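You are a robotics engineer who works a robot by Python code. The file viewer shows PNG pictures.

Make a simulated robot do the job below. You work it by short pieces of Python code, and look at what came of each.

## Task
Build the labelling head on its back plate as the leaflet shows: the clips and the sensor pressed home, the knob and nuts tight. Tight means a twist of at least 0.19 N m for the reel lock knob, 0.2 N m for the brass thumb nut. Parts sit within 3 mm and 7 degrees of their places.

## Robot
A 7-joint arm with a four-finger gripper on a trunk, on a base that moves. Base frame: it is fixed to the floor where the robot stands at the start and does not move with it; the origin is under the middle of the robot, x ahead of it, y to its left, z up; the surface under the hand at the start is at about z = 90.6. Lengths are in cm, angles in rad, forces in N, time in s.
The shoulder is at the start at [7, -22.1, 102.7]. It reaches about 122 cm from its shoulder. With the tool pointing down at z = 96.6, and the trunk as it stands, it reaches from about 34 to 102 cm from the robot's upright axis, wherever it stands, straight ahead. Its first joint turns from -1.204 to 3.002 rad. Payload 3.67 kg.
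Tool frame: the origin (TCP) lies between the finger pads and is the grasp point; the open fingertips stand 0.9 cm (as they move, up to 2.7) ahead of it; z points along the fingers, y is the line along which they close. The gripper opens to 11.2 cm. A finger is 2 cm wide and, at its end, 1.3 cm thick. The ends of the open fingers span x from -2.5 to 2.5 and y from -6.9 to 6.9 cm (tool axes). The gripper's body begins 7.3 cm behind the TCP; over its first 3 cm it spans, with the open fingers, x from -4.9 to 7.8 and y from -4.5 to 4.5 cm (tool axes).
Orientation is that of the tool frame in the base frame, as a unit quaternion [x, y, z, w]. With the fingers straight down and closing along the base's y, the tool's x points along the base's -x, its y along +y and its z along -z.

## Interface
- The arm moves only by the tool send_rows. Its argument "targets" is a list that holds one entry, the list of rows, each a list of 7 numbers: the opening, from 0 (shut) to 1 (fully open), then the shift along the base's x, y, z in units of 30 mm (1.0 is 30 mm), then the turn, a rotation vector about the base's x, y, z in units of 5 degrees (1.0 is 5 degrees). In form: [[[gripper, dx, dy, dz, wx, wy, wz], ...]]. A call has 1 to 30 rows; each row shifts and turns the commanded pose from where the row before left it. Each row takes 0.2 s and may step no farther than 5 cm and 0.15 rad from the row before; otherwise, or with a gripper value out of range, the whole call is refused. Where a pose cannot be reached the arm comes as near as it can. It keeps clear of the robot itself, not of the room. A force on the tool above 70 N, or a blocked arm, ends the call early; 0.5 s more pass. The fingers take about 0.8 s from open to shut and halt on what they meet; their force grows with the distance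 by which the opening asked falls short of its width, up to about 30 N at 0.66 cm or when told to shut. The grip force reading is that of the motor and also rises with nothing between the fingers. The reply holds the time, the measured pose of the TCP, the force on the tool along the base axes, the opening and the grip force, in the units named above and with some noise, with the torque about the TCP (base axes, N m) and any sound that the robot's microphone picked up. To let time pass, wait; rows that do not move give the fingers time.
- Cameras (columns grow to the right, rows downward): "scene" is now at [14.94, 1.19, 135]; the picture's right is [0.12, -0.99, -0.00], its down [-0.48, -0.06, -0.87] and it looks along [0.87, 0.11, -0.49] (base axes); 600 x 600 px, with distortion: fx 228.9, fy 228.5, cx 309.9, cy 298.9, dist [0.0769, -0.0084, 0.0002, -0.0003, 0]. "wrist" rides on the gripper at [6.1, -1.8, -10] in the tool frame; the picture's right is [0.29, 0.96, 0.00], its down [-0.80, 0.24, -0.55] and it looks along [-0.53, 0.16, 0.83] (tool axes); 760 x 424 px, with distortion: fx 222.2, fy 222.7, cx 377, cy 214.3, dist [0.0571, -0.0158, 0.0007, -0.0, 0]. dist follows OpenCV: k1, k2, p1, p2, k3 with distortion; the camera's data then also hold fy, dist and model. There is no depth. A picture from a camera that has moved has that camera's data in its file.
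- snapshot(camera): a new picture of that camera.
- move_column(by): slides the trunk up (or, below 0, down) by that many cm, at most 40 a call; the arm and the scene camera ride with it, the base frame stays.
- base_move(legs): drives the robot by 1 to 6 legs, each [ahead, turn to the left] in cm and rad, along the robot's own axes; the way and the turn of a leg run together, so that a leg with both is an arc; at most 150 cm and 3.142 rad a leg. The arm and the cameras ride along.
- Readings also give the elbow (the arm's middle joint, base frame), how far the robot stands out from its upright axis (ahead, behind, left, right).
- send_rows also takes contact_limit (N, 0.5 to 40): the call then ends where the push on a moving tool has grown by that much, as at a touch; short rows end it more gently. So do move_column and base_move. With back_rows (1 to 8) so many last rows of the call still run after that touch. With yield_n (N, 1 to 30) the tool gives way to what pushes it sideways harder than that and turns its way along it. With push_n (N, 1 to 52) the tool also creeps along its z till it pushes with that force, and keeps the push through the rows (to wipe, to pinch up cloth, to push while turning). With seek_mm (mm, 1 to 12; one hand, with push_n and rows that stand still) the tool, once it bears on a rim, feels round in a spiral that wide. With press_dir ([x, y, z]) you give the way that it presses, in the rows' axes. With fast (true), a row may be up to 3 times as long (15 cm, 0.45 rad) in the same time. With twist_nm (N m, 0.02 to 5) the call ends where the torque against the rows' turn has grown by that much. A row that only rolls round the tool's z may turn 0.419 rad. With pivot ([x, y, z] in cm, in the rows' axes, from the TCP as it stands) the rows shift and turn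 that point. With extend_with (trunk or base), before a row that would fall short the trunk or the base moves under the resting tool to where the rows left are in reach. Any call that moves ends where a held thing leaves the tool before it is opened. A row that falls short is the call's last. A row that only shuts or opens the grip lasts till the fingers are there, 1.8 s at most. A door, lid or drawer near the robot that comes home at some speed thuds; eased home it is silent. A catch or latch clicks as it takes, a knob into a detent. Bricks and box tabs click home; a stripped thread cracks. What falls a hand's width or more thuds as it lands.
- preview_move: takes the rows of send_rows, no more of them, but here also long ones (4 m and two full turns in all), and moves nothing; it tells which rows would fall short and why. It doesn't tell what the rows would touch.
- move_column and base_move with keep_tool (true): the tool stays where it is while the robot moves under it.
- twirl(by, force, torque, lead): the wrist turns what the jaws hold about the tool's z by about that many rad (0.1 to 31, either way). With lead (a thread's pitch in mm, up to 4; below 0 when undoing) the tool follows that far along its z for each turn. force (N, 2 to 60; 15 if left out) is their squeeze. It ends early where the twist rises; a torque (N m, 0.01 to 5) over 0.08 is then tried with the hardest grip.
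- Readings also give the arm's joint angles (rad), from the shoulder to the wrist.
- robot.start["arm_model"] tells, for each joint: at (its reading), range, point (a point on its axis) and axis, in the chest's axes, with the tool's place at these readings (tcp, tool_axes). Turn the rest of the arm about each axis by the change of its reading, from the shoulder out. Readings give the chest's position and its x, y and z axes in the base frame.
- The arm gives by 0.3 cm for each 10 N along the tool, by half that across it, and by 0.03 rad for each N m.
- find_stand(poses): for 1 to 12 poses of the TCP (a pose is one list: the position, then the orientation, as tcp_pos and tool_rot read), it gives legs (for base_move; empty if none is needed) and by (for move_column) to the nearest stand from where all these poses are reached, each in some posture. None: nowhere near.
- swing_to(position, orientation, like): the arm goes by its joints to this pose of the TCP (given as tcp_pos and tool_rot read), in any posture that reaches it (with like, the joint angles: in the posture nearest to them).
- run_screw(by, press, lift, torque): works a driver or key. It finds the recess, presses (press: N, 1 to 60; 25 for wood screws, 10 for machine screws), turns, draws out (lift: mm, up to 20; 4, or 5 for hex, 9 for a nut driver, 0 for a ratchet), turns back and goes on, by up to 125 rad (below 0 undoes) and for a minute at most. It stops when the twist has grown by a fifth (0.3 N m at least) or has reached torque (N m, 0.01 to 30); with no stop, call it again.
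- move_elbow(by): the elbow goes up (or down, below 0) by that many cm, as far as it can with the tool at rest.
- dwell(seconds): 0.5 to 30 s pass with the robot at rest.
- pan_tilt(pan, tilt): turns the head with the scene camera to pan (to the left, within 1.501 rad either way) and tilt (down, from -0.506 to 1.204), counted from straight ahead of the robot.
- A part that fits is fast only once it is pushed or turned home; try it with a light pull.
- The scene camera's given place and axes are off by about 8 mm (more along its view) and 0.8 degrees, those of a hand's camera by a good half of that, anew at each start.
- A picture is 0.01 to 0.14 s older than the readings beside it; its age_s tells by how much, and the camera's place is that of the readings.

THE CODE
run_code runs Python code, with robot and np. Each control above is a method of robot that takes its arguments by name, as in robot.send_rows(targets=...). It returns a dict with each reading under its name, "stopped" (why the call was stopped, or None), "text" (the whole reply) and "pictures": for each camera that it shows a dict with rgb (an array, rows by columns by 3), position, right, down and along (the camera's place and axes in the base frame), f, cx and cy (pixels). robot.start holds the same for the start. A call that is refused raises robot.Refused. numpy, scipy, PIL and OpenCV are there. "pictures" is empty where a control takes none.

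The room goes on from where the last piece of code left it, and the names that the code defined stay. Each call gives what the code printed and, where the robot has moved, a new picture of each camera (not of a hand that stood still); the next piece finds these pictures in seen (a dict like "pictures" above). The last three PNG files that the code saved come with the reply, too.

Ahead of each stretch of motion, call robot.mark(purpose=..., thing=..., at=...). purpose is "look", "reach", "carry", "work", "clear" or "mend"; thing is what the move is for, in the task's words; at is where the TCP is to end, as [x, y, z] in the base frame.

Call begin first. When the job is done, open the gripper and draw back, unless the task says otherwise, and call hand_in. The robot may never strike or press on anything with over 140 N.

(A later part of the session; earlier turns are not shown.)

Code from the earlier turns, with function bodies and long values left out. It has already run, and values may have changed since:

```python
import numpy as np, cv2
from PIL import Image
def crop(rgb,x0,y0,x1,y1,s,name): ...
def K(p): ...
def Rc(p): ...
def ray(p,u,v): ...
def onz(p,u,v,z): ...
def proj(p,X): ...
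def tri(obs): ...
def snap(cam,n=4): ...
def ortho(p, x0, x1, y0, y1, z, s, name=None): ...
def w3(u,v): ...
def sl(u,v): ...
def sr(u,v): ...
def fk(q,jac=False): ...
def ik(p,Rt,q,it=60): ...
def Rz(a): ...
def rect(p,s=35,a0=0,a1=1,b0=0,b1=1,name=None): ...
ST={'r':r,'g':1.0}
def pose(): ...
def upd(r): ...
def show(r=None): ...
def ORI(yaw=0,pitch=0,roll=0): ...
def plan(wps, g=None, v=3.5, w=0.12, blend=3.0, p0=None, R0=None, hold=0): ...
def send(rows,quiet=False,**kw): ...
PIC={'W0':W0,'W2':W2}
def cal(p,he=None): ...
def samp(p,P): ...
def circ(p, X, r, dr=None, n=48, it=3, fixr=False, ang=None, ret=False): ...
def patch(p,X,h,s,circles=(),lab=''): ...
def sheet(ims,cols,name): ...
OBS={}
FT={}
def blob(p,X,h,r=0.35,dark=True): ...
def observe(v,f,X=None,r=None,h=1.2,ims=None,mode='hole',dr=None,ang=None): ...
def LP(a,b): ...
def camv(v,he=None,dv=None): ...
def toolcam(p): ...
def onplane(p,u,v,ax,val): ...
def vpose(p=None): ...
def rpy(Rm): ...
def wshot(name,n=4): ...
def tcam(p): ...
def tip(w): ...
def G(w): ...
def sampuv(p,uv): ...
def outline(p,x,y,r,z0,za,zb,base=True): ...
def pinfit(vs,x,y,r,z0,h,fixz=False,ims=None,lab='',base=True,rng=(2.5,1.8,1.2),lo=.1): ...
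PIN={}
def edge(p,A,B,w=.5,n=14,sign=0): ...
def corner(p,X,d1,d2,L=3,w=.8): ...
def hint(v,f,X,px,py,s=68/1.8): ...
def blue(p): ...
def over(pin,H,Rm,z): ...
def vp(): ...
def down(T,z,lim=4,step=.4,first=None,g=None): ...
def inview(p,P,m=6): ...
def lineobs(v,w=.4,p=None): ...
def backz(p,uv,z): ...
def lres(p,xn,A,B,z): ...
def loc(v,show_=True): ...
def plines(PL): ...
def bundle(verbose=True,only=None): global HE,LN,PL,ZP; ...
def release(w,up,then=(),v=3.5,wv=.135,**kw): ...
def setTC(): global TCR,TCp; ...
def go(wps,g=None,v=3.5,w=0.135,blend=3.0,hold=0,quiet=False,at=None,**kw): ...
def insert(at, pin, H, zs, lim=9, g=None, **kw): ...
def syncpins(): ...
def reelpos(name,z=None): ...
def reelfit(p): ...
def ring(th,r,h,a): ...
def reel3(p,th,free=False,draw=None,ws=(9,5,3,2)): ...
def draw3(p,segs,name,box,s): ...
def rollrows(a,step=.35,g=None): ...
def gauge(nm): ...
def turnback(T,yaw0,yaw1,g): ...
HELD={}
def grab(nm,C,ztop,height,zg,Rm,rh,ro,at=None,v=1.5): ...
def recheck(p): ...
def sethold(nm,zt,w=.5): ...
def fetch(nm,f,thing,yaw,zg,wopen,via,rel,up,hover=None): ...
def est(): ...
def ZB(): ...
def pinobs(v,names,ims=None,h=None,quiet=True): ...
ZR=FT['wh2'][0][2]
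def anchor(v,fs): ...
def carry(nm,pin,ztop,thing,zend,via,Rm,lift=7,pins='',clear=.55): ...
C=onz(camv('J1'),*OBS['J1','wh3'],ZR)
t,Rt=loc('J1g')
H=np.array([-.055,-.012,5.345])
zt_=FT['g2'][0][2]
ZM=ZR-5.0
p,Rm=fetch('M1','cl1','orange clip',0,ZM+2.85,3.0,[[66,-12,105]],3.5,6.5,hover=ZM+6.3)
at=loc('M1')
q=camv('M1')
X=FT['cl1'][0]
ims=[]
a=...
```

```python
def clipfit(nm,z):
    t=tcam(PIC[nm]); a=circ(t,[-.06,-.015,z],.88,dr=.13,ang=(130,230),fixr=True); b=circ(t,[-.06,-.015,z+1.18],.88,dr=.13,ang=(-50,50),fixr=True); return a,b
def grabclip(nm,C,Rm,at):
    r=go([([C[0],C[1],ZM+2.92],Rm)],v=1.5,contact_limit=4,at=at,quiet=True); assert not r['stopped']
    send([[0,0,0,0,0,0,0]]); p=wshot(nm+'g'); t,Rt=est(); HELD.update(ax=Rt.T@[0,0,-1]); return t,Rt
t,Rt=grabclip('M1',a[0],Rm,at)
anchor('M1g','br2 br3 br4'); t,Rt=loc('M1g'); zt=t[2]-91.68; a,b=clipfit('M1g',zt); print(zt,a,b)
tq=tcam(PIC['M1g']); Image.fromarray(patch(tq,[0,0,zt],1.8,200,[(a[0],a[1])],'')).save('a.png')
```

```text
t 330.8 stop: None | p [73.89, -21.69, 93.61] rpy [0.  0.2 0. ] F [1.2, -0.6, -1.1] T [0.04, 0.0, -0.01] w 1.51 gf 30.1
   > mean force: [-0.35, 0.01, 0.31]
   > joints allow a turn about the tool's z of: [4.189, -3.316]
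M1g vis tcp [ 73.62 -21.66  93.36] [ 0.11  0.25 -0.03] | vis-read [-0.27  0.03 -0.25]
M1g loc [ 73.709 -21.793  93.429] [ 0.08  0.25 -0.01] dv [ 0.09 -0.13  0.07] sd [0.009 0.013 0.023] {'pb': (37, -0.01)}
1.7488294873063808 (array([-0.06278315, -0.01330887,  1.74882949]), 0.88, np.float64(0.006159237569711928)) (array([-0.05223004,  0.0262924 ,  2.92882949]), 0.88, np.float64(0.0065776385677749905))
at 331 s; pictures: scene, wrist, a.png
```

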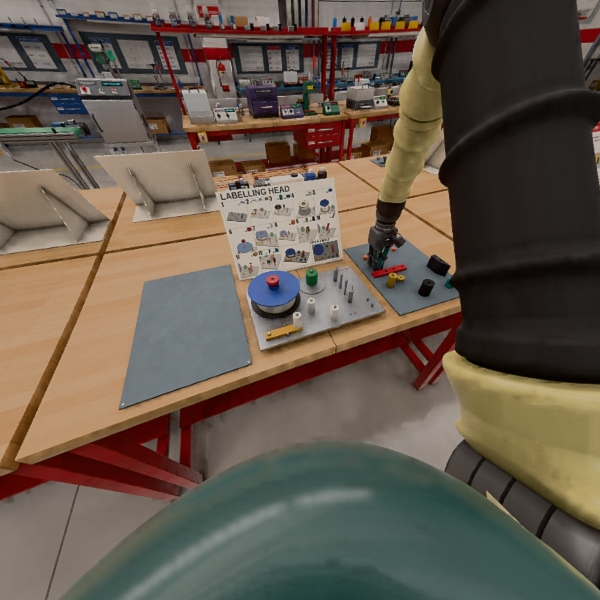

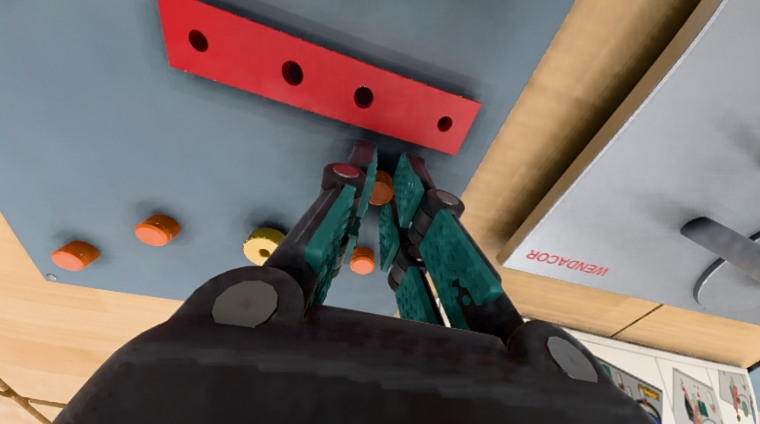

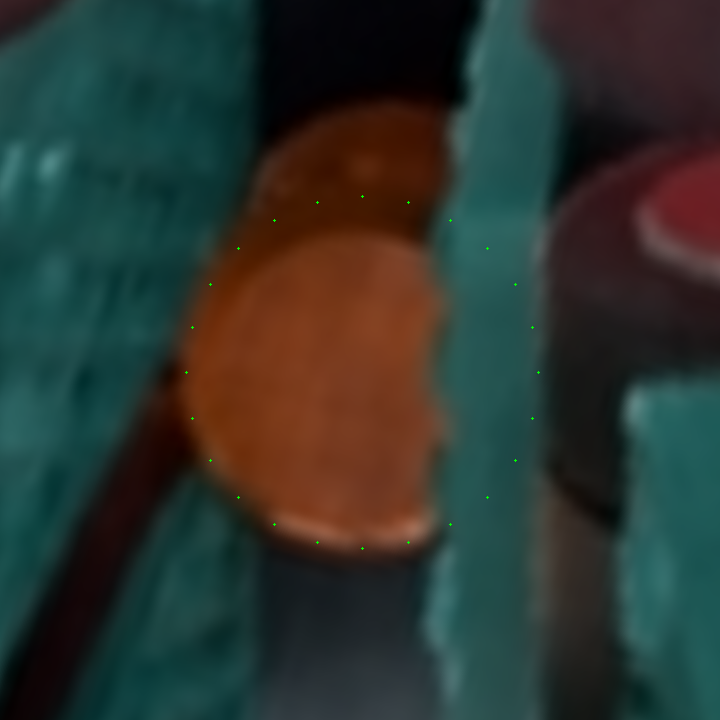

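```python
HELD.update(H=np.array([-.058,-.005,2.93]),top=np.array([-.06,-.013,1.75]),rh=None,ro=.88)
def recheck(p): pass
PIN['take'][:2]=[71.27,5.415]
at=carry('M2',PIN['take'],99.0,'orange clip',98.15,[[72.5,-10,102]],Rm,lift=7,pins='postB rB'); print(clipfit('M2',1.75))
H=HELD['H']; r=insert(at,PIN['take'],H,[(99.1,.25),(98.0,.1)],lim=6)
p=wshot('M3'); pinobs('M3','postB rB'); t,Rt=loc('M3'); print(t+Rt@H,clipfit('M3',1.75)); crop(p['rgb'],330,130,430,230,7,'a.png')
```

```text
t 333.9 stop: None | p [71.31, 5.37, 102.69] rpy [ 0.2 -0.1 -0. ] F [-0.5, -0.3, 0.8] T [0.0, 0.01, -0.01] w 1.51 gf 30.0
   > joints allow a turn about the tool's z of: [0.175, -3.84]
M2 vis tcp [ 71.03   5.4  102.39] [ 0.03 -0.14 -0.02] | vis-read [-0.28  0.03 -0.3 ]
M2 loc [ 71.13    5.416 102.44 ] [ 0.03 -0.16 -0.  ] dv [0.1  0.02 0.05] sd [0.021 0.023 0.034] {'pb': (35, 0.1), 'pr': (26, 0.02)}
((array([-0.03506266, -0.00340818,  1.75      ]), 0.88, np.float64(0.017210319641516314)), (array([-0.05047736,  0.03368014,  2.93      ]), 0.88, np.float64(0.010025716274856045)))
corr [0.074 0.002] under 99.51
t 337.3 stop: stopped in row 14: the force on the tool changed by as much as was asked; the commanded pose now lies on the row's line, as far along as the tool got | p [71.2, 5.5, 101.33] rpy [ 0.1 -0.1 -0. ] F [-1.5, 1.2, -1.6] T [-0.06, 0.02, -0.01] w 1.51 gf 29.6
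   > joints allow a turn about the tool's z of: [0.349, -3.84]
   > heard: snap
   > stopped in row 14: the force on the tool changed by as much as was asked; the commanded pose now lies on the row's line, as far along as the tool got
underside now [71.16  5.44 98.21]
M3 vis tcp [ 71.15   5.4  101.06] [ 0.   -0.1   0.03] | vis-read [-0.05 -0.1  -0.27]
M3 loc [ 71.2     5.411 101.11 ] [-0.   -0.13 -0.  ] dv [0.05 0.01 0.05] sd [0.02  0.022 0.032] {'pb': (35, -0.0), 'pr': (25, 0.05)}
[71.26469877  5.40598167 98.18024767] ((array([-0.06163436, -0.01941627,  1.75      ]), 0.88, np.float64(0.01040610888831428)), (array([-0.05205348,  0.04963496,  2.93      ]), 0.88, np.float64(0.006914558850899977)))
at 337 s; pictures: scene, wrist, a.png
```

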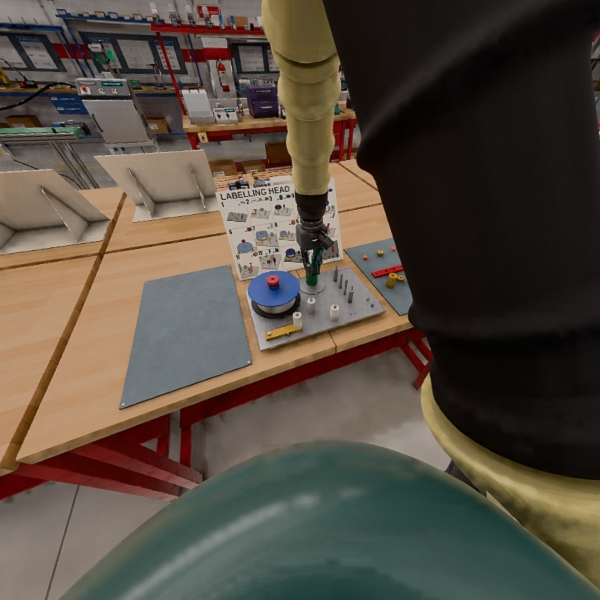

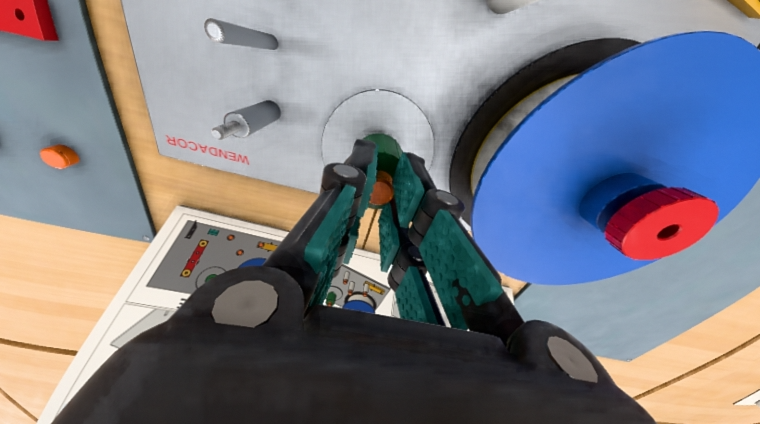

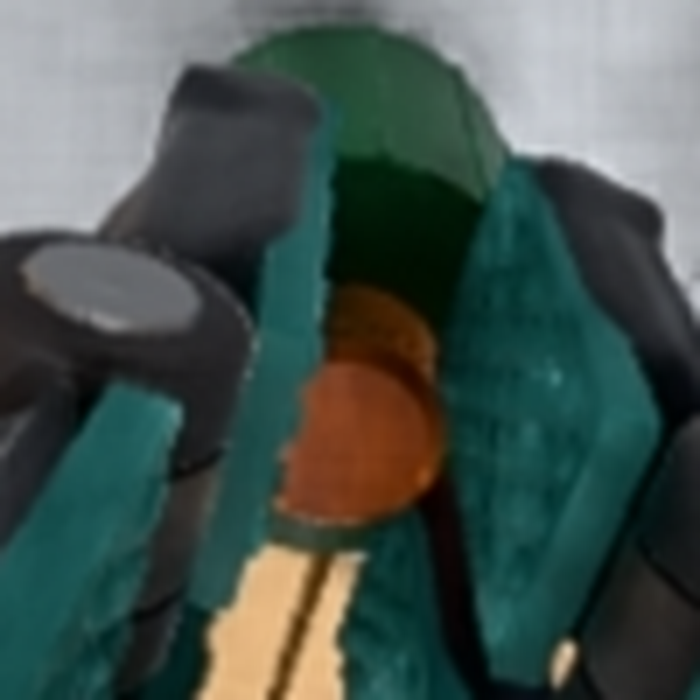

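```python
robot.mark(purpose='work',thing='orange clip',at=[71.3,5.4,101.1])
r=send([[0,0,0,-.12/3,0,0,0]]*4,contact_limit=12); print(ST['r']['joint angles'])
p=wshot('M4'); pinobs('M4','postB rB'); t,Rt=loc('M4'); print(t+Rt@H,clipfit('M4',1.75))
robot.mark(purpose='clear',thing='orange clip',at=[71.3,5.4,105])
p,Rm=fetch('N1','cl2','orange clip',0,ZM+2.92,3.0,[[76,-10,105]],3.0,4,hover=ZM+6.3)
anchor('N1','nutB'); at=loc('N1'); q=camv('N1'); X=FT['cl2'][0]; a=circ(q,[X[0],X[1],91.68],.88,dr=.2); print(a,ST['r']['joint angles'])
```

```text
t 338.3 stop: None | p [71.2, 5.5, 101.33] rpy [ 0.  -0.2  0. ] F [-2.6, -0.3, 9.6] T [-0.19, 0.04, -0.02] w 1.51 gf 30.4
   > joints allow a turn about the tool's z of: [0.349, -3.84]
[2.546, -0.182, -0.176, 1.927, 0.4, -0.679, -0.37]
M4 vis tcp [ 71.26   5.42 101.22] [-0.16 -0.18 -0.12] | vis-read [ 0.06 -0.08 -0.11]
M4 loc [ 71.214   5.419 101.153] [-0.14 -0.18 -0.13] dv [-0.05  0.   -0.07] sd [0.02  0.022 0.031] {'pb': (35, 0.0), 'pr': (26, -0.03)}
[71.2806971   5.4070081  98.22309672] ((array([-0.05747948, -0.00893573,  1.75      ]), 0.88, np.float64(0.012323132853620578)), (array([-0.03825521,  0.0275048 ,  2.93      ]), 0.88, np.float64(0.010661416336909257)))
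t 342.3 stop: None | p [80.14, -21.34, 96.34] rpy [ 0.3 -0.1 -0. ] F [0.3, -0.2, -0.7] T [-0.02, 0.01, -0.04] w 2.94 gf 0.0
   > joints allow a turn about the tool's z of: [4.189, -3.316]
N1 vis tcp [ 80.17 -21.27  96.31] [ 0.35 -0.03 -0.11] | vis-read [ 0.03  0.07 -0.03]
N1 loc [ 80.07  -21.34   96.282] [ 0.35 -0.03 -0.11] dv [-0.1  -0.06 -0.03] sd [0.021 0.025 0.059] {'pb': (54, -0.01)}
(array([ 79.89930095, -21.22729183,  91.68      ]), np.float64(0.8867396161682868), np.float64(0.010037743798470389)) [2.307, 0.173, -0.374, 1.525, 0.239, -0.798, -0.553]
at 342 s; pictures: scene, wrist
```

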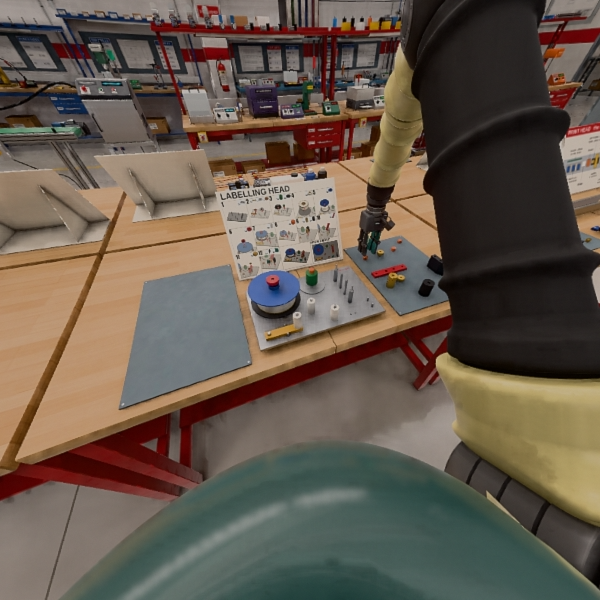

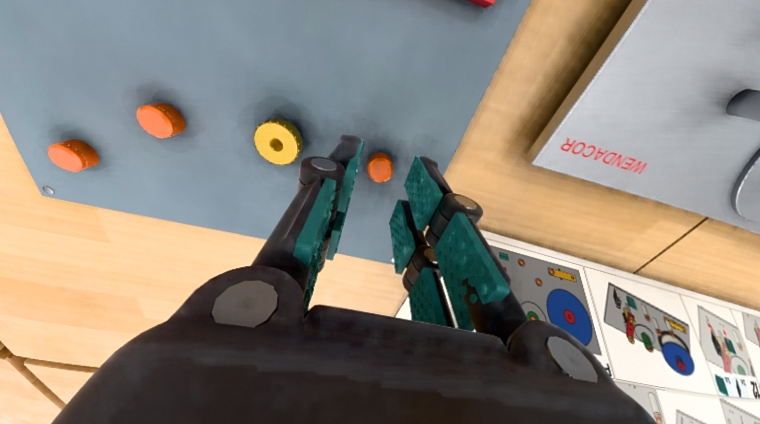

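```python
t,Rt=grabclip('N1',a[0],Rm,at); anchor('N1g','nutB'); t,Rt=loc('N1g'); zt=t[2]-91.68; print(zt,clipfit('N1g',zt))
ims=[]; loc('I3')
for v in('I2','I3'): observe(v,'dancer2',[55.03,15.92,99.45],.3,h=.4,mode='bright',dr=.12,ims=ims); print(onz(camv(v),*OBS[v,'dancer2'],99.45),circ(camv(v),[55.03,15.92,98.53],1.17,dr=.12,ang=(-170,-20)))
sheet(ims,2,'a.png')
HELD['H']=np.array([-.058,-.005,(zt+1.75)/2+1.18])
at=carry('N2',[55.03,15.92],99.45,'orange clip',98.6,[[72,-12,102],[57,9,102.3]],Rm,lift=7,pins='g2x postF rF rB postB peA peB'.replace('g2x ',''))
q=camv('N2'); print(edge(q,[53.85,17.5,93.55],[53.85,24.5,93.55],.3,sign=0)); crop(PIC['N2']['rgb'],330,110,480,230,7,'b.png')
```

```text
t 344.5 stop: None | p [79.99, -21.23, 93.51] rpy [0.1 0.1 0.3] F [-1.5, -0.5, -0.1] T [0.01, 0.04, 0.0] w 1.46 gf 29.9
   > mean force: [-0.09, -0.15, -0.42]
   > joints allow a turn about the tool's z of: [4.189, -3.316]
N1g vis tcp [ 79.94 -21.07  93.54] [0.02 0.01 0.39] | vis-read [-0.05  0.16  0.03]
N1g loc [ 79.831 -21.175  93.472] [0.04 0.01 0.31] dv [-0.11 -0.11 -0.07] sd [0.023 0.026 0.056] {'pb': (40, 0.05)}
1.7917989319277865 ((array([-0.15535786,  0.01977172,  1.79179893]), 0.88, np.float64(0.011574465433341619)), (array([-0.135286  ,  0.03459001,  2.97179893]), 0.88, np.float64(0.007782621508747478)))
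I3 loc [59.748  9.937 97.695] [-2.00e-02  2.20e-01  3.47e+01] dv [0.   0.   0.01] sd [0.015 0.07  0.022] {'pf': (61, -0.05), 'pb': (25, -0.02)}
[55.31123269 15.89231619 99.45      ] (array([55.05603467, 15.8927741 , 98.53      ]), np.float64(1.2235359544654887), np.float64(0.016503844042803584))
[55.07791725 16.05650436 99.45      ] (array([55.05011385, 15.87758641, 98.53      ]), np.float64(1.0922014116761944), np.float64(0.011396019730172458))
t 349.2 stop: None | p [55.1, 15.93, 103.15] rpy [-0.   0.2 -0.1] F [0.4, -1.0, -0.5] T [-0.01, 0.02, 0.0] w 1.46 gf 29.9
   > joints allow a turn about the tool's z of: [0.175, -4.189]
N2 vis tcp [ 54.97  15.87 102.97] [ 0.05  0.13 -0.09] | vis-read [-0.13 -0.06 -0.18]
N2 loc [ 55.069  15.835 102.957] [ 0.07  0.3  -0.13] dv [ 0.1  -0.03 -0.01] sd [0.015 0.022 0.015] {'pf': (95, -0.12), 'pl': (24, 0.02), 'pb': (13, -0.46), 'pr': (57, 0.07)}
(array([53.80834308, 17.5       , 93.55      ]), array([53.81805282, 24.5       , 93.55      ]))
at 349 s; pictures: scene, wrist, a.png, b.png
```

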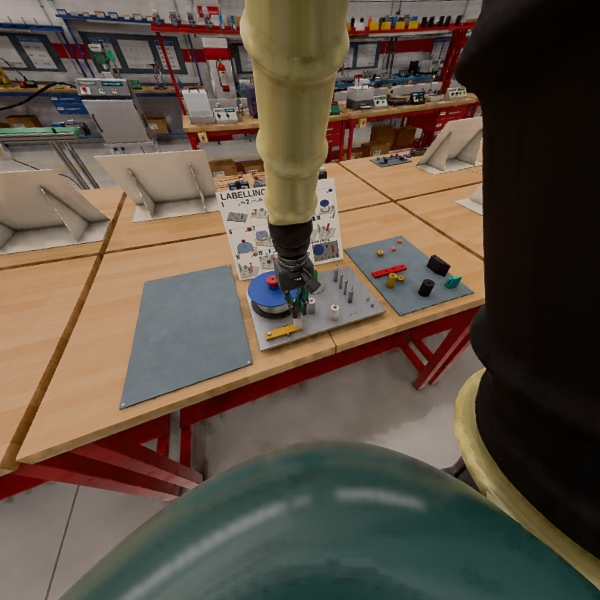

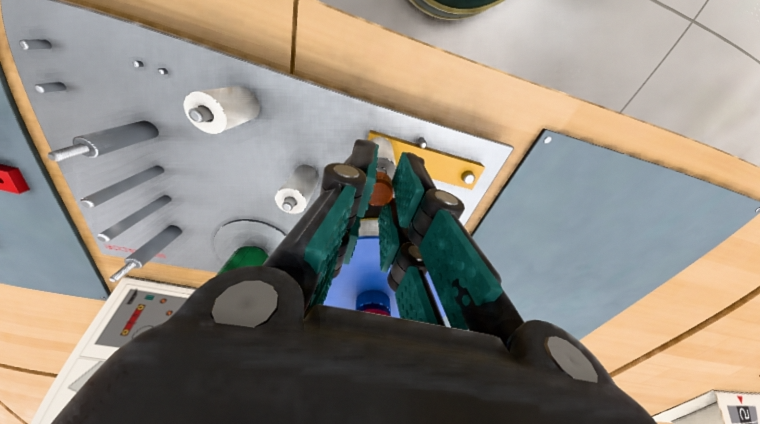

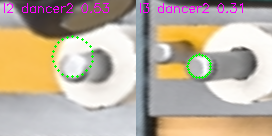

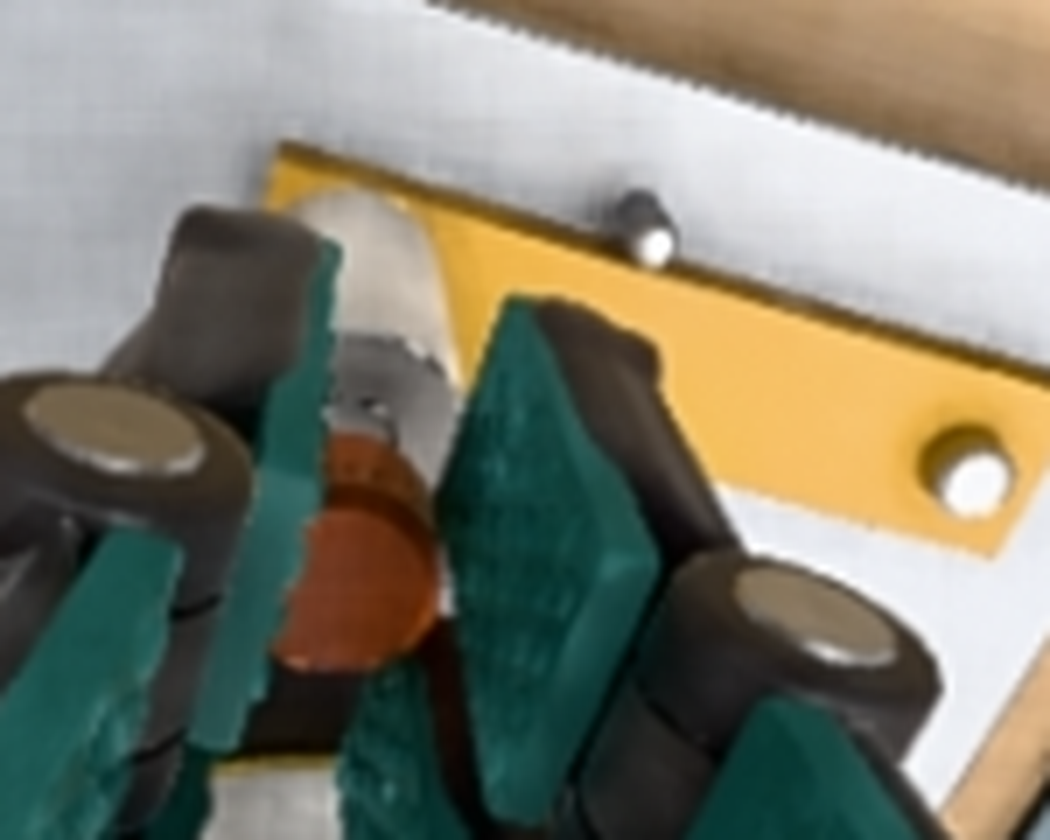

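```python
for k in [('I2','dancer2'),('I3','dancer2')]: OBS.pop(k)
print(clipfit('N2',1.74))
H=np.array([-.11,.005,2.92]); robot.mark(purpose='work',thing='orange clip',at=[55.0,15.9,101.5])
r=insert(at,[55.03,15.92],H,[(99.55,.25),(98.2,.1)],lim=12)
p=wshot('N3'); pinobs('N3','postF rF rB postB peA peB'); t,Rt=loc('N3'); print(t+Rt@H,clipfit('N3',1.74))
```

```text
((array([-0.1309214 , -0.02658268,  1.74      ]), 0.88, np.float64(0.017666622432710888)), (array([-0.12583452,  0.00811114,  2.92      ]), 0.88, np.float64(0.010951950558417245)))
corr [-0.133  0.077] under 100.04
t 352.8 stop: None | p [54.96, 15.88, 101.56] rpy [-0.   0.2 -0.1] F [0.4, 0.2, 9.2] T [0.0, 0.0, -0.01] w 1.46 gf 30.0
   > joints allow a turn about the tool's z of: [0.175, -4.189]
   > heard: snap
underside now [54.93 15.9  98.47]
N3 vis tcp [ 54.86  15.91 101.34] [ 0.    0.21 -0.23] | vis-read [-0.1   0.03 -0.22]
  not used: ['peB(out)']
N3 loc [ 54.94   15.95  101.465] [ 0.02  0.24 -0.19] dv [0.08 0.04 0.13] sd [0.013 0.021 0.014] {'pf': (93, -0.06), 'pl': (23, 0.02), 'pb': (16, 0.08), 'pr': (37, -0.27)}
[55.03801518 15.95500482 98.54496914] ((array([-0.10006858,  0.03070297,  1.74      ]), 0.88, np.float64(0.03563340056205888)), (array([-0.11036423,  0.0132382 ,  2.92      ]), 0.88, np.float64(0.0060093998735850085)))
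at 353 s; pictures: scene, wrist
```

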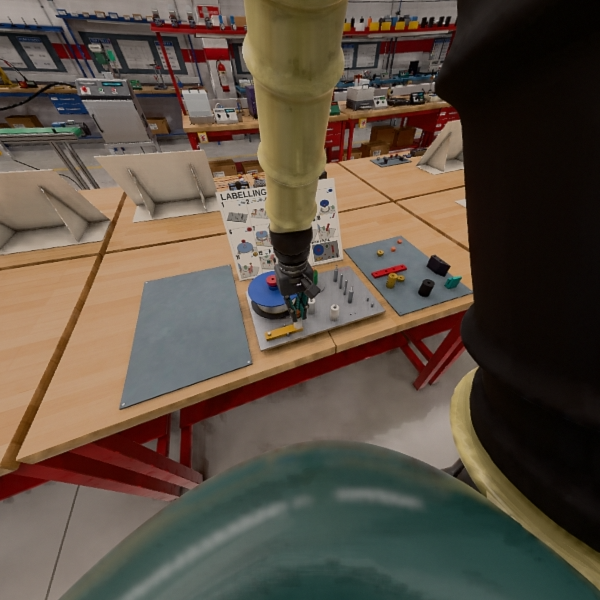

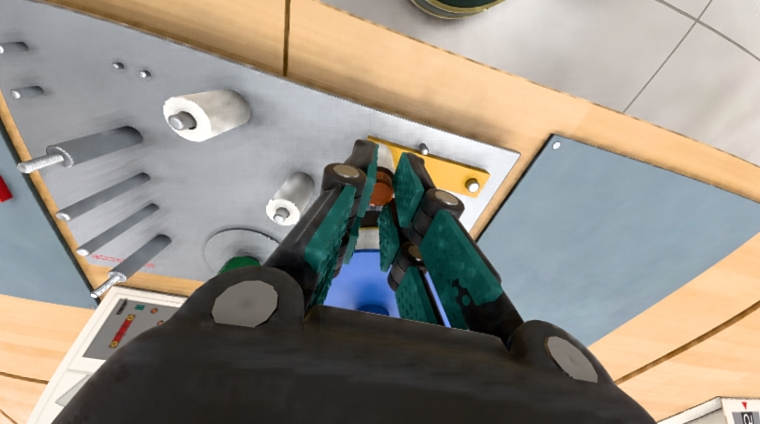

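```python
def doclip(nm,f,yaw,via_in,pin,ztop,via_out,pins,anch):
    global H,Rm
    p,Rm=fetch(nm,f,'orange clip',yaw,ZM+2.92,3.0,via_in,3.0,4,hover=ZM+6.3)
    anchor(nm,anch); at=loc(nm); q=camv(nm); X=FT[f][0]; a=circ(q,[X[0],X[1],91.68],.88,dr=.25); print(a)
    assert abs(a[1]-.885)<.05 and a[2]<.03
    grabclip(nm,a[0],Rm,at); te=est()[0]; anchor(nm+'g',anch); t,Rt=loc(nm+'g'); zt=(t[2]+te[2]+ZM+2.92)/3-91.68; a,b=clipfit(nm+'g',zt); print(zt,a,b)
    x=(a[0][0]+b[0][0])/2; x2=x+.35*(-.06-x); H=HELD['H']=np.array([x2,-.028-.31*x2,zt+1.18-(x2-x)*2]); print('H',H)
    return carry(nm+'h',pin,ztop,'orange clip',ztop-.9,via_out,Rm,lift=7,pins=pins)
robot.mark(purpose='clear',thing='orange clip',at=[55,15.9,105])
at=doclip('O1','cl3',35,[[64,0,105.5],[77,-28,103]],PIN['g1'],FT['g1'][0][2],[[72,-16,102],[62,4,102]],'postF rF rB postB','nutB'); print(clipfit('O1h',H[2]-1.18))
```

```text
t 359.0 stop: None | p [81.01, -34.76, 96.61] rpy [ 0.2 -0.5 34.9] F [-1.1, 0.9, 0.0] T [0.02, -0.06, -0.02] w 3.04 gf 0.1
   > joints allow a turn about the tool's z of: [4.712, -2.443]
O1 vis tcp [ 80.85 -34.83  96.51] [ 0.06 -0.57 34.93] | vis-read [-0.16 -0.07 -0.1 ]
O1 loc [ 80.85  -34.885  96.507] [ 0.06 -0.56 34.99] dv [ 0.   -0.06 -0.  ] sd [0.028 0.053 0.067] {'pb': (6, -0.06)}
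(array([ 80.81029848, -34.93774171,  91.68      ]), np.float64(0.8977758264798703), np.float64(0.007136382855133294))
t 361.3 stop: None | p [81.0, -34.86, 93.49] rpy [-0.  -0.1 35. ] F [0.9, -0.8, -0.4] T [-0.01, 0.02, -0.01] w 1.43 gf 29.8
   > mean force: [-0.08, 0.01, 0.18]
   > joints allow a turn about the tool's z of: [4.712, -2.443]
O1g vis tcp [ 80.84 -34.88  93.39] [-0.06 -0.17 34.99] | vis-read [-0.16 -0.02 -0.1 ]
O1g loc [ 80.701 -34.836  93.403] [-0.05 -0.17 35.01] dv [-0.14  0.04  0.01] sd [0.041 0.063 0.067] {}
1.72406988633891 (array([-0.16468846, -0.0191725 ,  1.72406989]), 0.88, np.float64(0.014528632364869898)) (array([-0.13364157, -0.00679059,  2.90406989]), 0.88, np.float64(0.0066399145453681085))
H [-0.11795726  0.00856675  2.84165438]
t 366.3 stop: None | p [59.77, 9.96, 101.67] rpy [ 0.1  0.4 35. ] F [0.4, -0.4, -1.6] T [0.03, -0.01, -0.02] w 1.43 gf 29.7
   > joints allow a turn about the tool's z of: [1.222, -3.491]
O1h vis tcp [ 59.78   9.89 101.59] [-0.15  0.43 35.02] | vis-read [ 0.01 -0.07 -0.08]
  not used: ['postF(out)', 'rF(out)']
O1h loc [ 59.687   9.891 101.616] [-0.12  0.4  34.99] dv [-0.09  0.    0.03] sd [0.015 0.019 0.023] {'pf': (64, 0.01), 'pb': (46, 0.12), 'pr': (7, -0.03)}
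((array([-0.13316891, -0.00634379,  1.66165438]), 0.88, np.float64(0.012013415932616733)), (array([-0.13240059,  0.00805539,  2.84165438]), 0.88, np.float64(0.030287649985259624)))
at 366 s; pictures: scene, wrist
```

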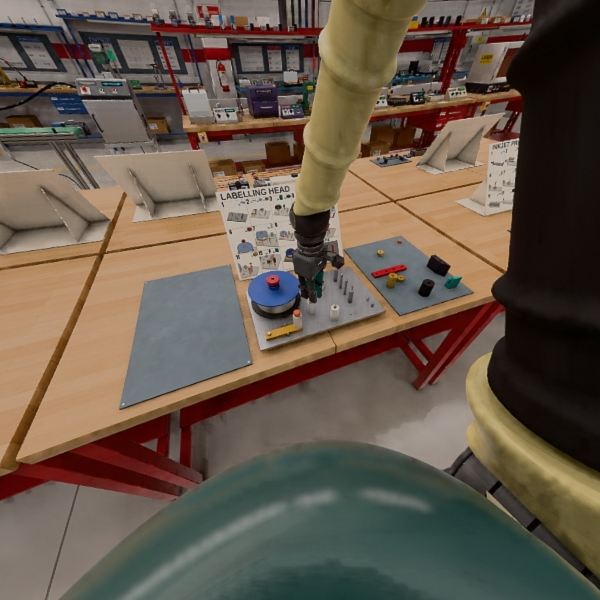

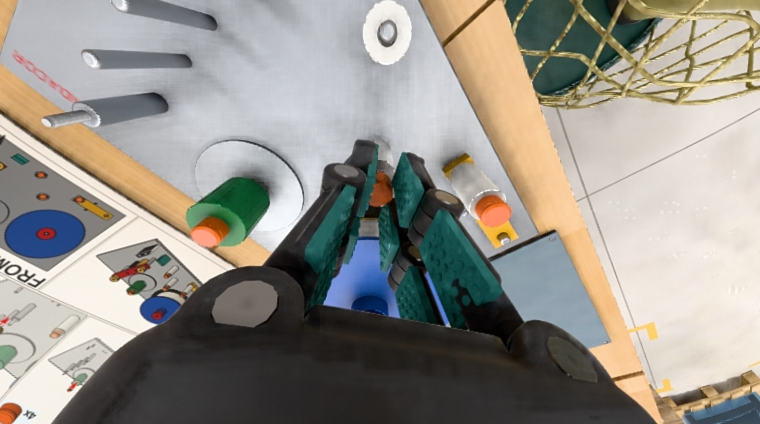

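```python
H=np.array([-.135,.005,2.88]); robot.mark(purpose='work',thing='orange clip',at=[59.7,9.9,100.2]); z0=FT['g1'][0][2]
r=insert(at,[59.745,9.92],H,[(z0+.1,.25),(z0-1.25,.1)],lim=12)
p=wshot('O3'); pinobs('O3','rB postB'); t,Rt=loc('O3'); print(t+Rt@H,clipfit('O3',1.7))
```

```text
corr [-0.037 -0.036] under 98.74
t 370.4 stop: stopped in row 17: the force on the tool changed by as much as was asked; the commanded pose now lies on the row's line, as far along as the tool got | p [59.69, 9.9, 100.32] rpy [ 0.1 -0.  35.2] F [-0.5, 0.8, 1.4] T [0.04, -0.05, 0.02] w 1.43 gf 29.8
   > joints allow a turn about the tool's z of: [1.222, -3.491]
   > heard: snap
   > stopped in row 17: the force on the tool changed by as much as was asked; the commanded pose now lies on the row's line, as far along as the tool got
underside now [59.75  9.92 97.35]
O3 vis tcp [ 59.72   9.86 100.24] [ 7.00e-02 -2.00e-02  3.51e+01] | vis-read [ 0.03 -0.04 -0.08]
O3 loc [ 59.649   9.842 100.228] [-2.00e-02 -3.00e-02  3.51e+01] dv [-0.07 -0.02 -0.01] sd [0.014 0.019 0.011] {'pf': (63, 0.01), 'pl': (14, -0.07), 'pb': (41, 0.15)}
[59.75872415  9.92334576 97.34775166] ((array([-0.12838582, -0.00870756,  1.7       ]), 0.88, np.float64(0.062340707579351395)), (array([-0.12345967,  0.01647935,  2.88      ]), 0.88, np.float64(0.005361441039475945)))
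at 370 s; pictures: scene, wrist
```

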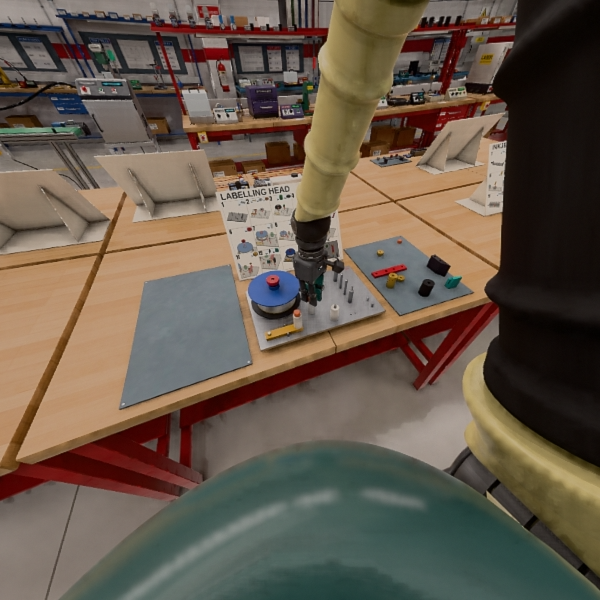

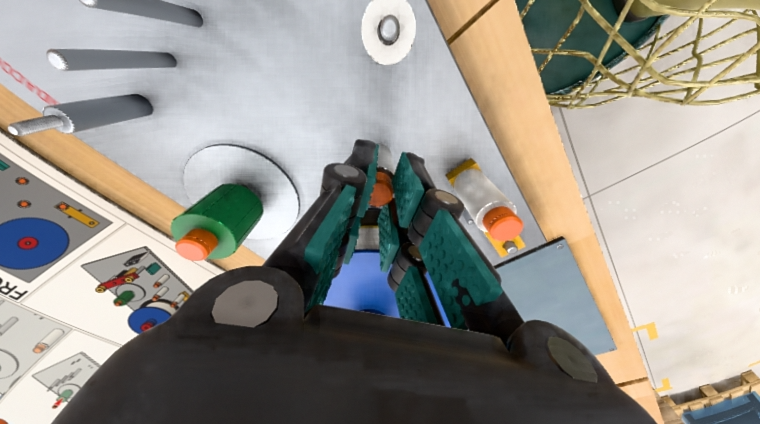

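```python
robot.mark(purpose='clear',thing='orange clip',at=[59.7,9.9,104.3])
at=doclip('Q1','cl4',35,[[66,-3,105],[81,-34,103]],PIN['g2'],FT['g2'][0][2],[[70,-20,102],[56,-1,102]],'postF postB peA',''); print(clipfit('Q1h',H[2]-1.18))
```

```text
t 376.0 stop: None | p [85.02, -40.72, 96.8] rpy [ 0.3 -0.1 34.9] F [0.4, 0.0, -0.7] T [-0.02, 0.02, 0.02] w 3.04 gf 0.2
   > joints allow a turn about the tool's z of: [4.538, -2.269]
Q1 vis tcp [ 84.85 -40.72  96.79] [ 0.16 -0.11 35.01] | vis-read [-0.17 -0.   -0.01]
Q1 loc [ 84.844 -40.723  96.797] [ 0.16 -0.1  35.  ] dv [-0.01 -0.    0.  ] sd [0.046 0.07  0.068] {'pb': (78, -1.72)}
(array([ 84.8963839, -40.7547714,  91.68     ]), np.float64(0.8603706487225105), np.float64(0.021825503416104786))
t 378.4 stop: None | p [85.09, -40.74, 93.38] rpy [ 0.3 -0.1 34.9] F [-0.3, -0.3, 0.1] T [-0.01, -0.02, -0.02] w 1.46 gf 29.8
   > mean force: [0.33, -0.06, -0.1]
   > joints allow a turn about the tool's z of: [4.538, -2.269]
Q1g vis tcp [ 85.07 -40.84  93.32] [ 1.800e-01 -1.000e-02  3.502e+01] | vis-read [-0.02 -0.1  -0.06]
Q1g loc [ 84.982 -40.838  93.36 ] [ 2.000e-01 -2.000e-02  3.508e+01] dv [-0.09 -0.    0.04] sd [0.044 0.07  0.066] {'pb': (50, -0.04)}
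1.6802243093456326 (array([-0.08648596,  0.02356485,  1.68022431]), 0.88, np.float64(0.011425406541683836)) (array([-0.06066696,  0.02693164,  2.86022431]), 0.88, np.float64(0.006901361820059293))
H [-0.0688247  -0.00666434  2.85072079]
t 382.8 stop: None | p [54.76, 4.51, 101.62] rpy [ 0.1  0.3 34.9] F [0.1, 0.1, -0.1] T [0.01, -0.02, 0.01] w 1.46 gf 29.9
   > joints allow a turn about the tool's z of: [1.571, -3.491]
Q1h vis tcp [ 54.59   4.4  101.65] [2.000e-02 2.900e-01 3.496e+01] | vis-read [-0.17 -0.11  0.03]
  not used: ['postB']
Q1h loc [ 54.62    4.449 101.667] [ 0.05  0.27 35.  ] dv [0.03 0.05 0.02] sd [0.013 0.019 0.029] {'pf': (78, 0.01), 'pb': (37, 0.06), 'pr': (44, -0.05)}
((array([-8.36032847e-02,  1.45173234e-03,  1.67072079e+00]), 0.88, np.float64(0.009042026066404751)), (array([-0.0552901 , -0.03255296,  2.85072079]), 0.88, np.float64(0.016763617121133223)))
at 383 s; pictures: scene, wrist
```

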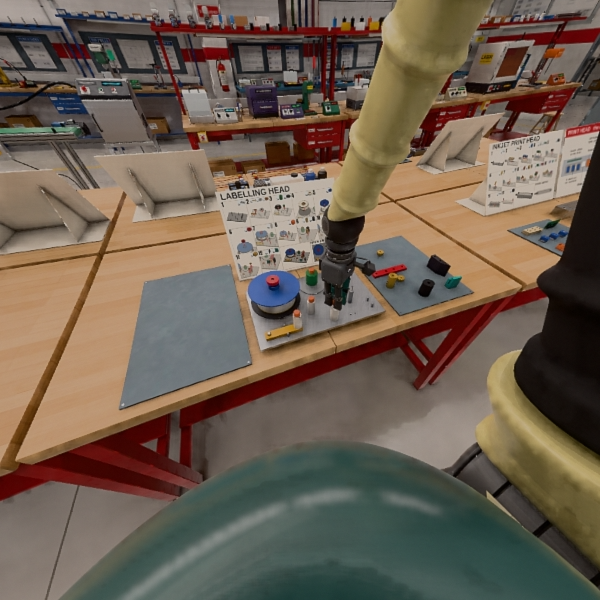

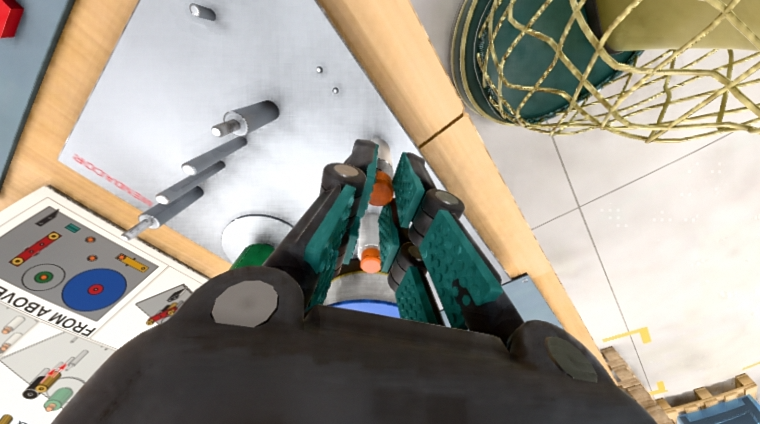

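```python
robot.mark(purpose='work',thing='orange clip',at=[54.7,4.4,100.2]); z0=FT['g2'][0][2]
r=insert(at,PIN['g2'],H,[(z0+.1,.25),(z0-1.25,.1)],lim=12)
p=wshot('Q3'); pinobs('Q3','postF peA'); t,Rt=loc('Q3'); print(t+Rt@H)
ims=[]
for f,X,r_,vs in(('t_rB',[66.26,-3.3,98.4],.3,'M2 M3 O1h O3 C3 H2'),('t_rF',[63.0,-3.31,98.4],.3,'J3 Q3 Q1h I2 H2'),('t_postB',[70.46,-3.3,99.9],.22,'M2 M3 O1h O3 C3'),('t_postF',[59.25,-3.28,99.9],.22,'J2 J3 Q3 Q1h H2')):
    for v in vs.split(): observe(v,f,X,r_,h=.7,mode='bright',dr=.12,ims=ims)
    X,e=tri([(camv(v),*OBS[v,ff]) for v,ff in OBS if ff==f]); FT[f]=(X,r_); print(f,X.round(2),np.abs(e).max(1))
sheet(ims,7,'a.png'); crop(PIC['O3']['rgb'],0,30,200,150,7,'b.png')
```

```text
corr [ 0.078 -0.064] under 98.82
t 387.2 stop: stopped in row 18: the force on the tool changed by as much as was asked; the commanded pose now lies on the row's line, as far along as the tool got | p [54.78, 4.57, 100.23] rpy [ 0.2  0.2 34.9] F [-0.3, 0.9, 1.2] T [0.08, 0.04, -0.01] w 1.46 gf 29.9
   > joints allow a turn about the tool's z of: [1.571, -3.491]
   > heard: snap
   > stopped in row 18: the force on the tool changed by as much as was asked; the commanded pose now lies on the row's line, as far along as the tool got
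underside now [54.76  4.49 97.27]
Q3 vis tcp [ 54.77   4.44 100.12] [ 0.15  0.21 34.98] | vis-read [-0.01 -0.13 -0.11]
  not used: ['peA(out)']
Q3 loc [ 54.722   4.44  100.166] [ 0.15  0.16 34.97] dv [-0.05 -0.    0.05] sd [0.012 0.019 0.028] {'pf': (79, 0.02), 'pb': (37, 0.08), 'pr': (42, 0.01)}
[54.77087683  4.47590247 97.31505799]
t_rB [66.24 -3.24 98.7 ] [0.8 2.  0.5 0.7 1.  0.4]
t_rF [63.02 -3.27 98.65] [0.3 0.8 1.3 1.2 1.1]
t_postB [70.45 -3.28 99.32] [0.1 0.1 0.1 0.1 0.1]
t_postF [ 58.69  -2.98 100.12] [ 3.3  5.5 13.6  2.7  4.5]
at 387 s; pictures: scene, wrist, a.png, b.png
```

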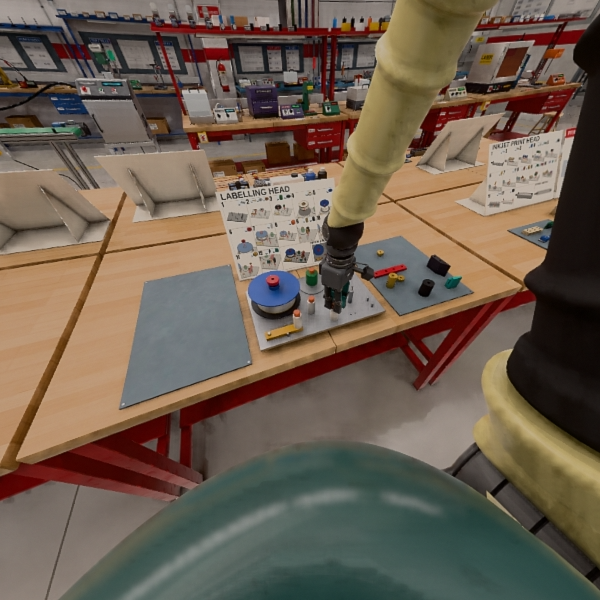

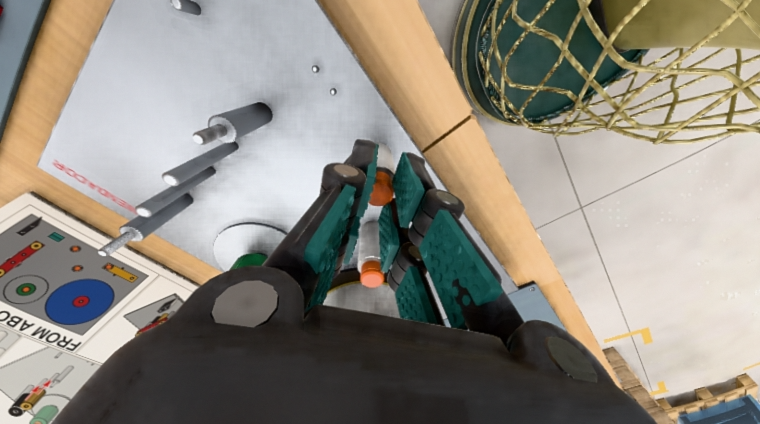

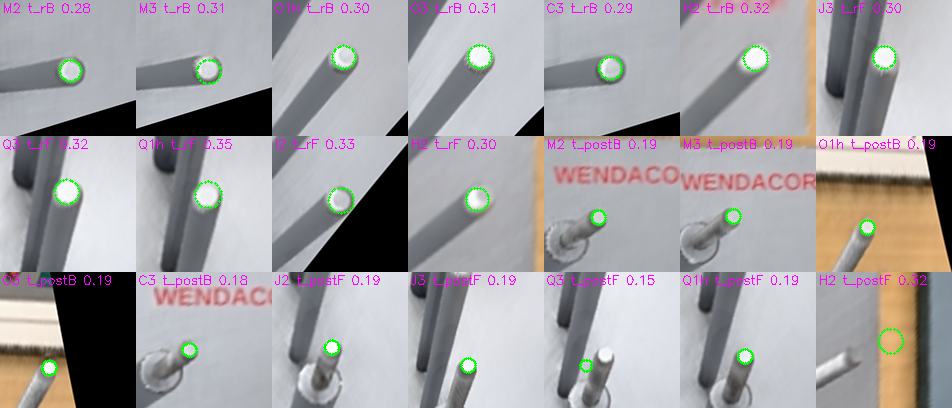

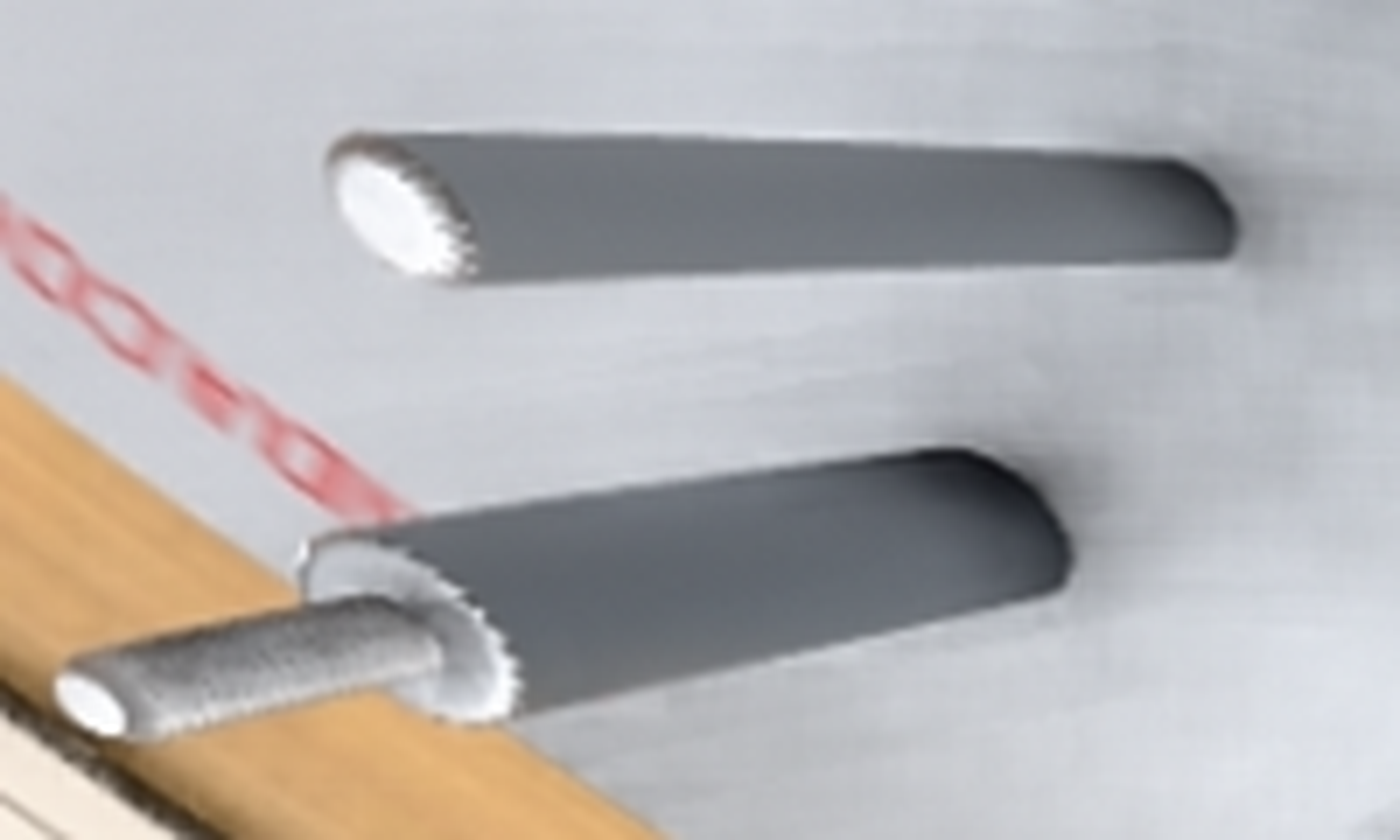

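```python
for k in [('Q3','t_postF'),('H2','t_postF')]: OBS.pop(k)
FT['t_postF']=(np.array([59.25,-3.28,99.32]),.2)
for k in [k for k in OBS if k[1] in('t_rB','t_rF')]: OBS.pop(k)
robot.mark(purpose='clear',thing='orange clip',at=[54.7,4.4,104.3])
p,Rm=fetch('U1','brass','brass drive roller',0,ZR+.3,4.2,[[59,-10,104.3]],3.0,4)
C,rr,res=observe('U1','brass',h=.6); print(C,rr,res); anchor('U1','nutA blk pe1 pe2'); pinobs('U1','peA postF'); at=loc('U1')
C=onz(camv('U1'),*OBS['U1','brass'],ZR); print(circ(camv('U1'),C,1.35))
grab('U1',C,ZR,5.0,ZR+.3,Rm,.46,1.35,at=at)
anchor('U1g','pe1 pe2'); pinobs('U1g','peA postF'); t,Rt=loc('U1g'); sethold('U1g',t[2]-ZR)
def recheck(p):
    a=circ(tcam(p),HELD['top'],HELD['rh'] or HELD['ro'],dr=.12); print('  shift in hand',(a[0]-HELD['top']).round(3),round(a[1],3)); return a[0]-HELD['top']
at=carry('U2',PIN['rF'],98.65,'brass drive roller',ZB(),[[62.7,-12,100.6]],Rm,pins='postF peA')
```

```text
t 391.1 stop: None | p [62.71, -20.98, 99.71] rpy [-0.1 -0.1  0.1] F [-0.1, -0.3, -0.1] T [0.0, -0.01, 0.01] w 4.17 gf 0.2
   > joints allow a turn about the tool's z of: [4.363, -3.491]
U1 vis tcp [ 62.53 -21.09  99.45] [-0.16 -0.08  0.22] | vis-read [-0.18 -0.11 -0.26]
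[ 62.53036631 -21.05321003  95.46640723] 0.4794849043750815 0.009617223983860584
U1 loc [ 62.516 -21.126  99.335] [-0.19 -0.01  0.09] dv [-0.01 -0.04 -0.12] sd [0.01  0.016 0.009] {'pf': (39, -0.04), 'pb': (10, -0.29)}
(array([ 62.4439054 , -21.11985611,  95.50101181]), np.float64(1.3473233441034909), np.float64(0.005620007314069864))
t 394.3 stop: None | p [62.62, -21.12, 95.86] rpy [-0.1 -0.1  0.2] F [-0.9, 0.6, -0.5] T [0.01, 0.02, -0.01] w 2.58 gf 29.3
   > mean force: [-0.24, -0.07, 0.08]
   > joints allow a turn about the tool's z of: [4.363, -3.491]
U1g vis tcp [ 62.51 -21.16  95.89] [-0.12 -0.01  0.18] | vis-read [-0.11 -0.04  0.03]
  in hand: hole (array([-0.04616455,  0.00455284,  0.31595268]), np.float64(0.4837936871977744), np.float64(0.005034672787775446)) outer (array([-0.039018  ,  0.01088631,  0.31595268]), np.float64(1.3448967596368049), np.float64(0.004746497882107126))
  H [-0.045  0.015  5.316]
U1g loc [ 62.488 -21.142  95.823] [-0.1  -0.02  0.1 ] dv [-0.02  0.01 -0.06] sd [0.016 0.022 0.013] {'pf': (20, -0.01)}
  top [-0.052  0.006  0.327] H [-0.051  0.017  5.327]
t 396.5 stop: None | p [63.04, -3.15, 104.72] rpy [ 0.3 -0.2 -0.5] F [-0.3, -0.3, -3.0] T [0.02, -0.01, 0.02] w 2.58 gf 30.1
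   > joints allow a turn about the tool's z of: [1.222, -3.84]
U2 vis tcp [ 62.98  -3.17 104.56] [ 0.2  -0.23 -0.36] | vis-read [-0.06 -0.02 -0.16]
U2 loc [ 62.929  -3.257 104.589] [ 0.17 -0.22 -0.39] dv [-0.05 -0.09  0.03] sd [0.018 0.02  0.023] {'pf': (73, -0.04), 'pb': (18, 0.04), 'pr': (58, -0.01)}
  shift in hand [-0.001  0.     0.   ] 0.485
at 397 s; pictures: scene, wrist
```

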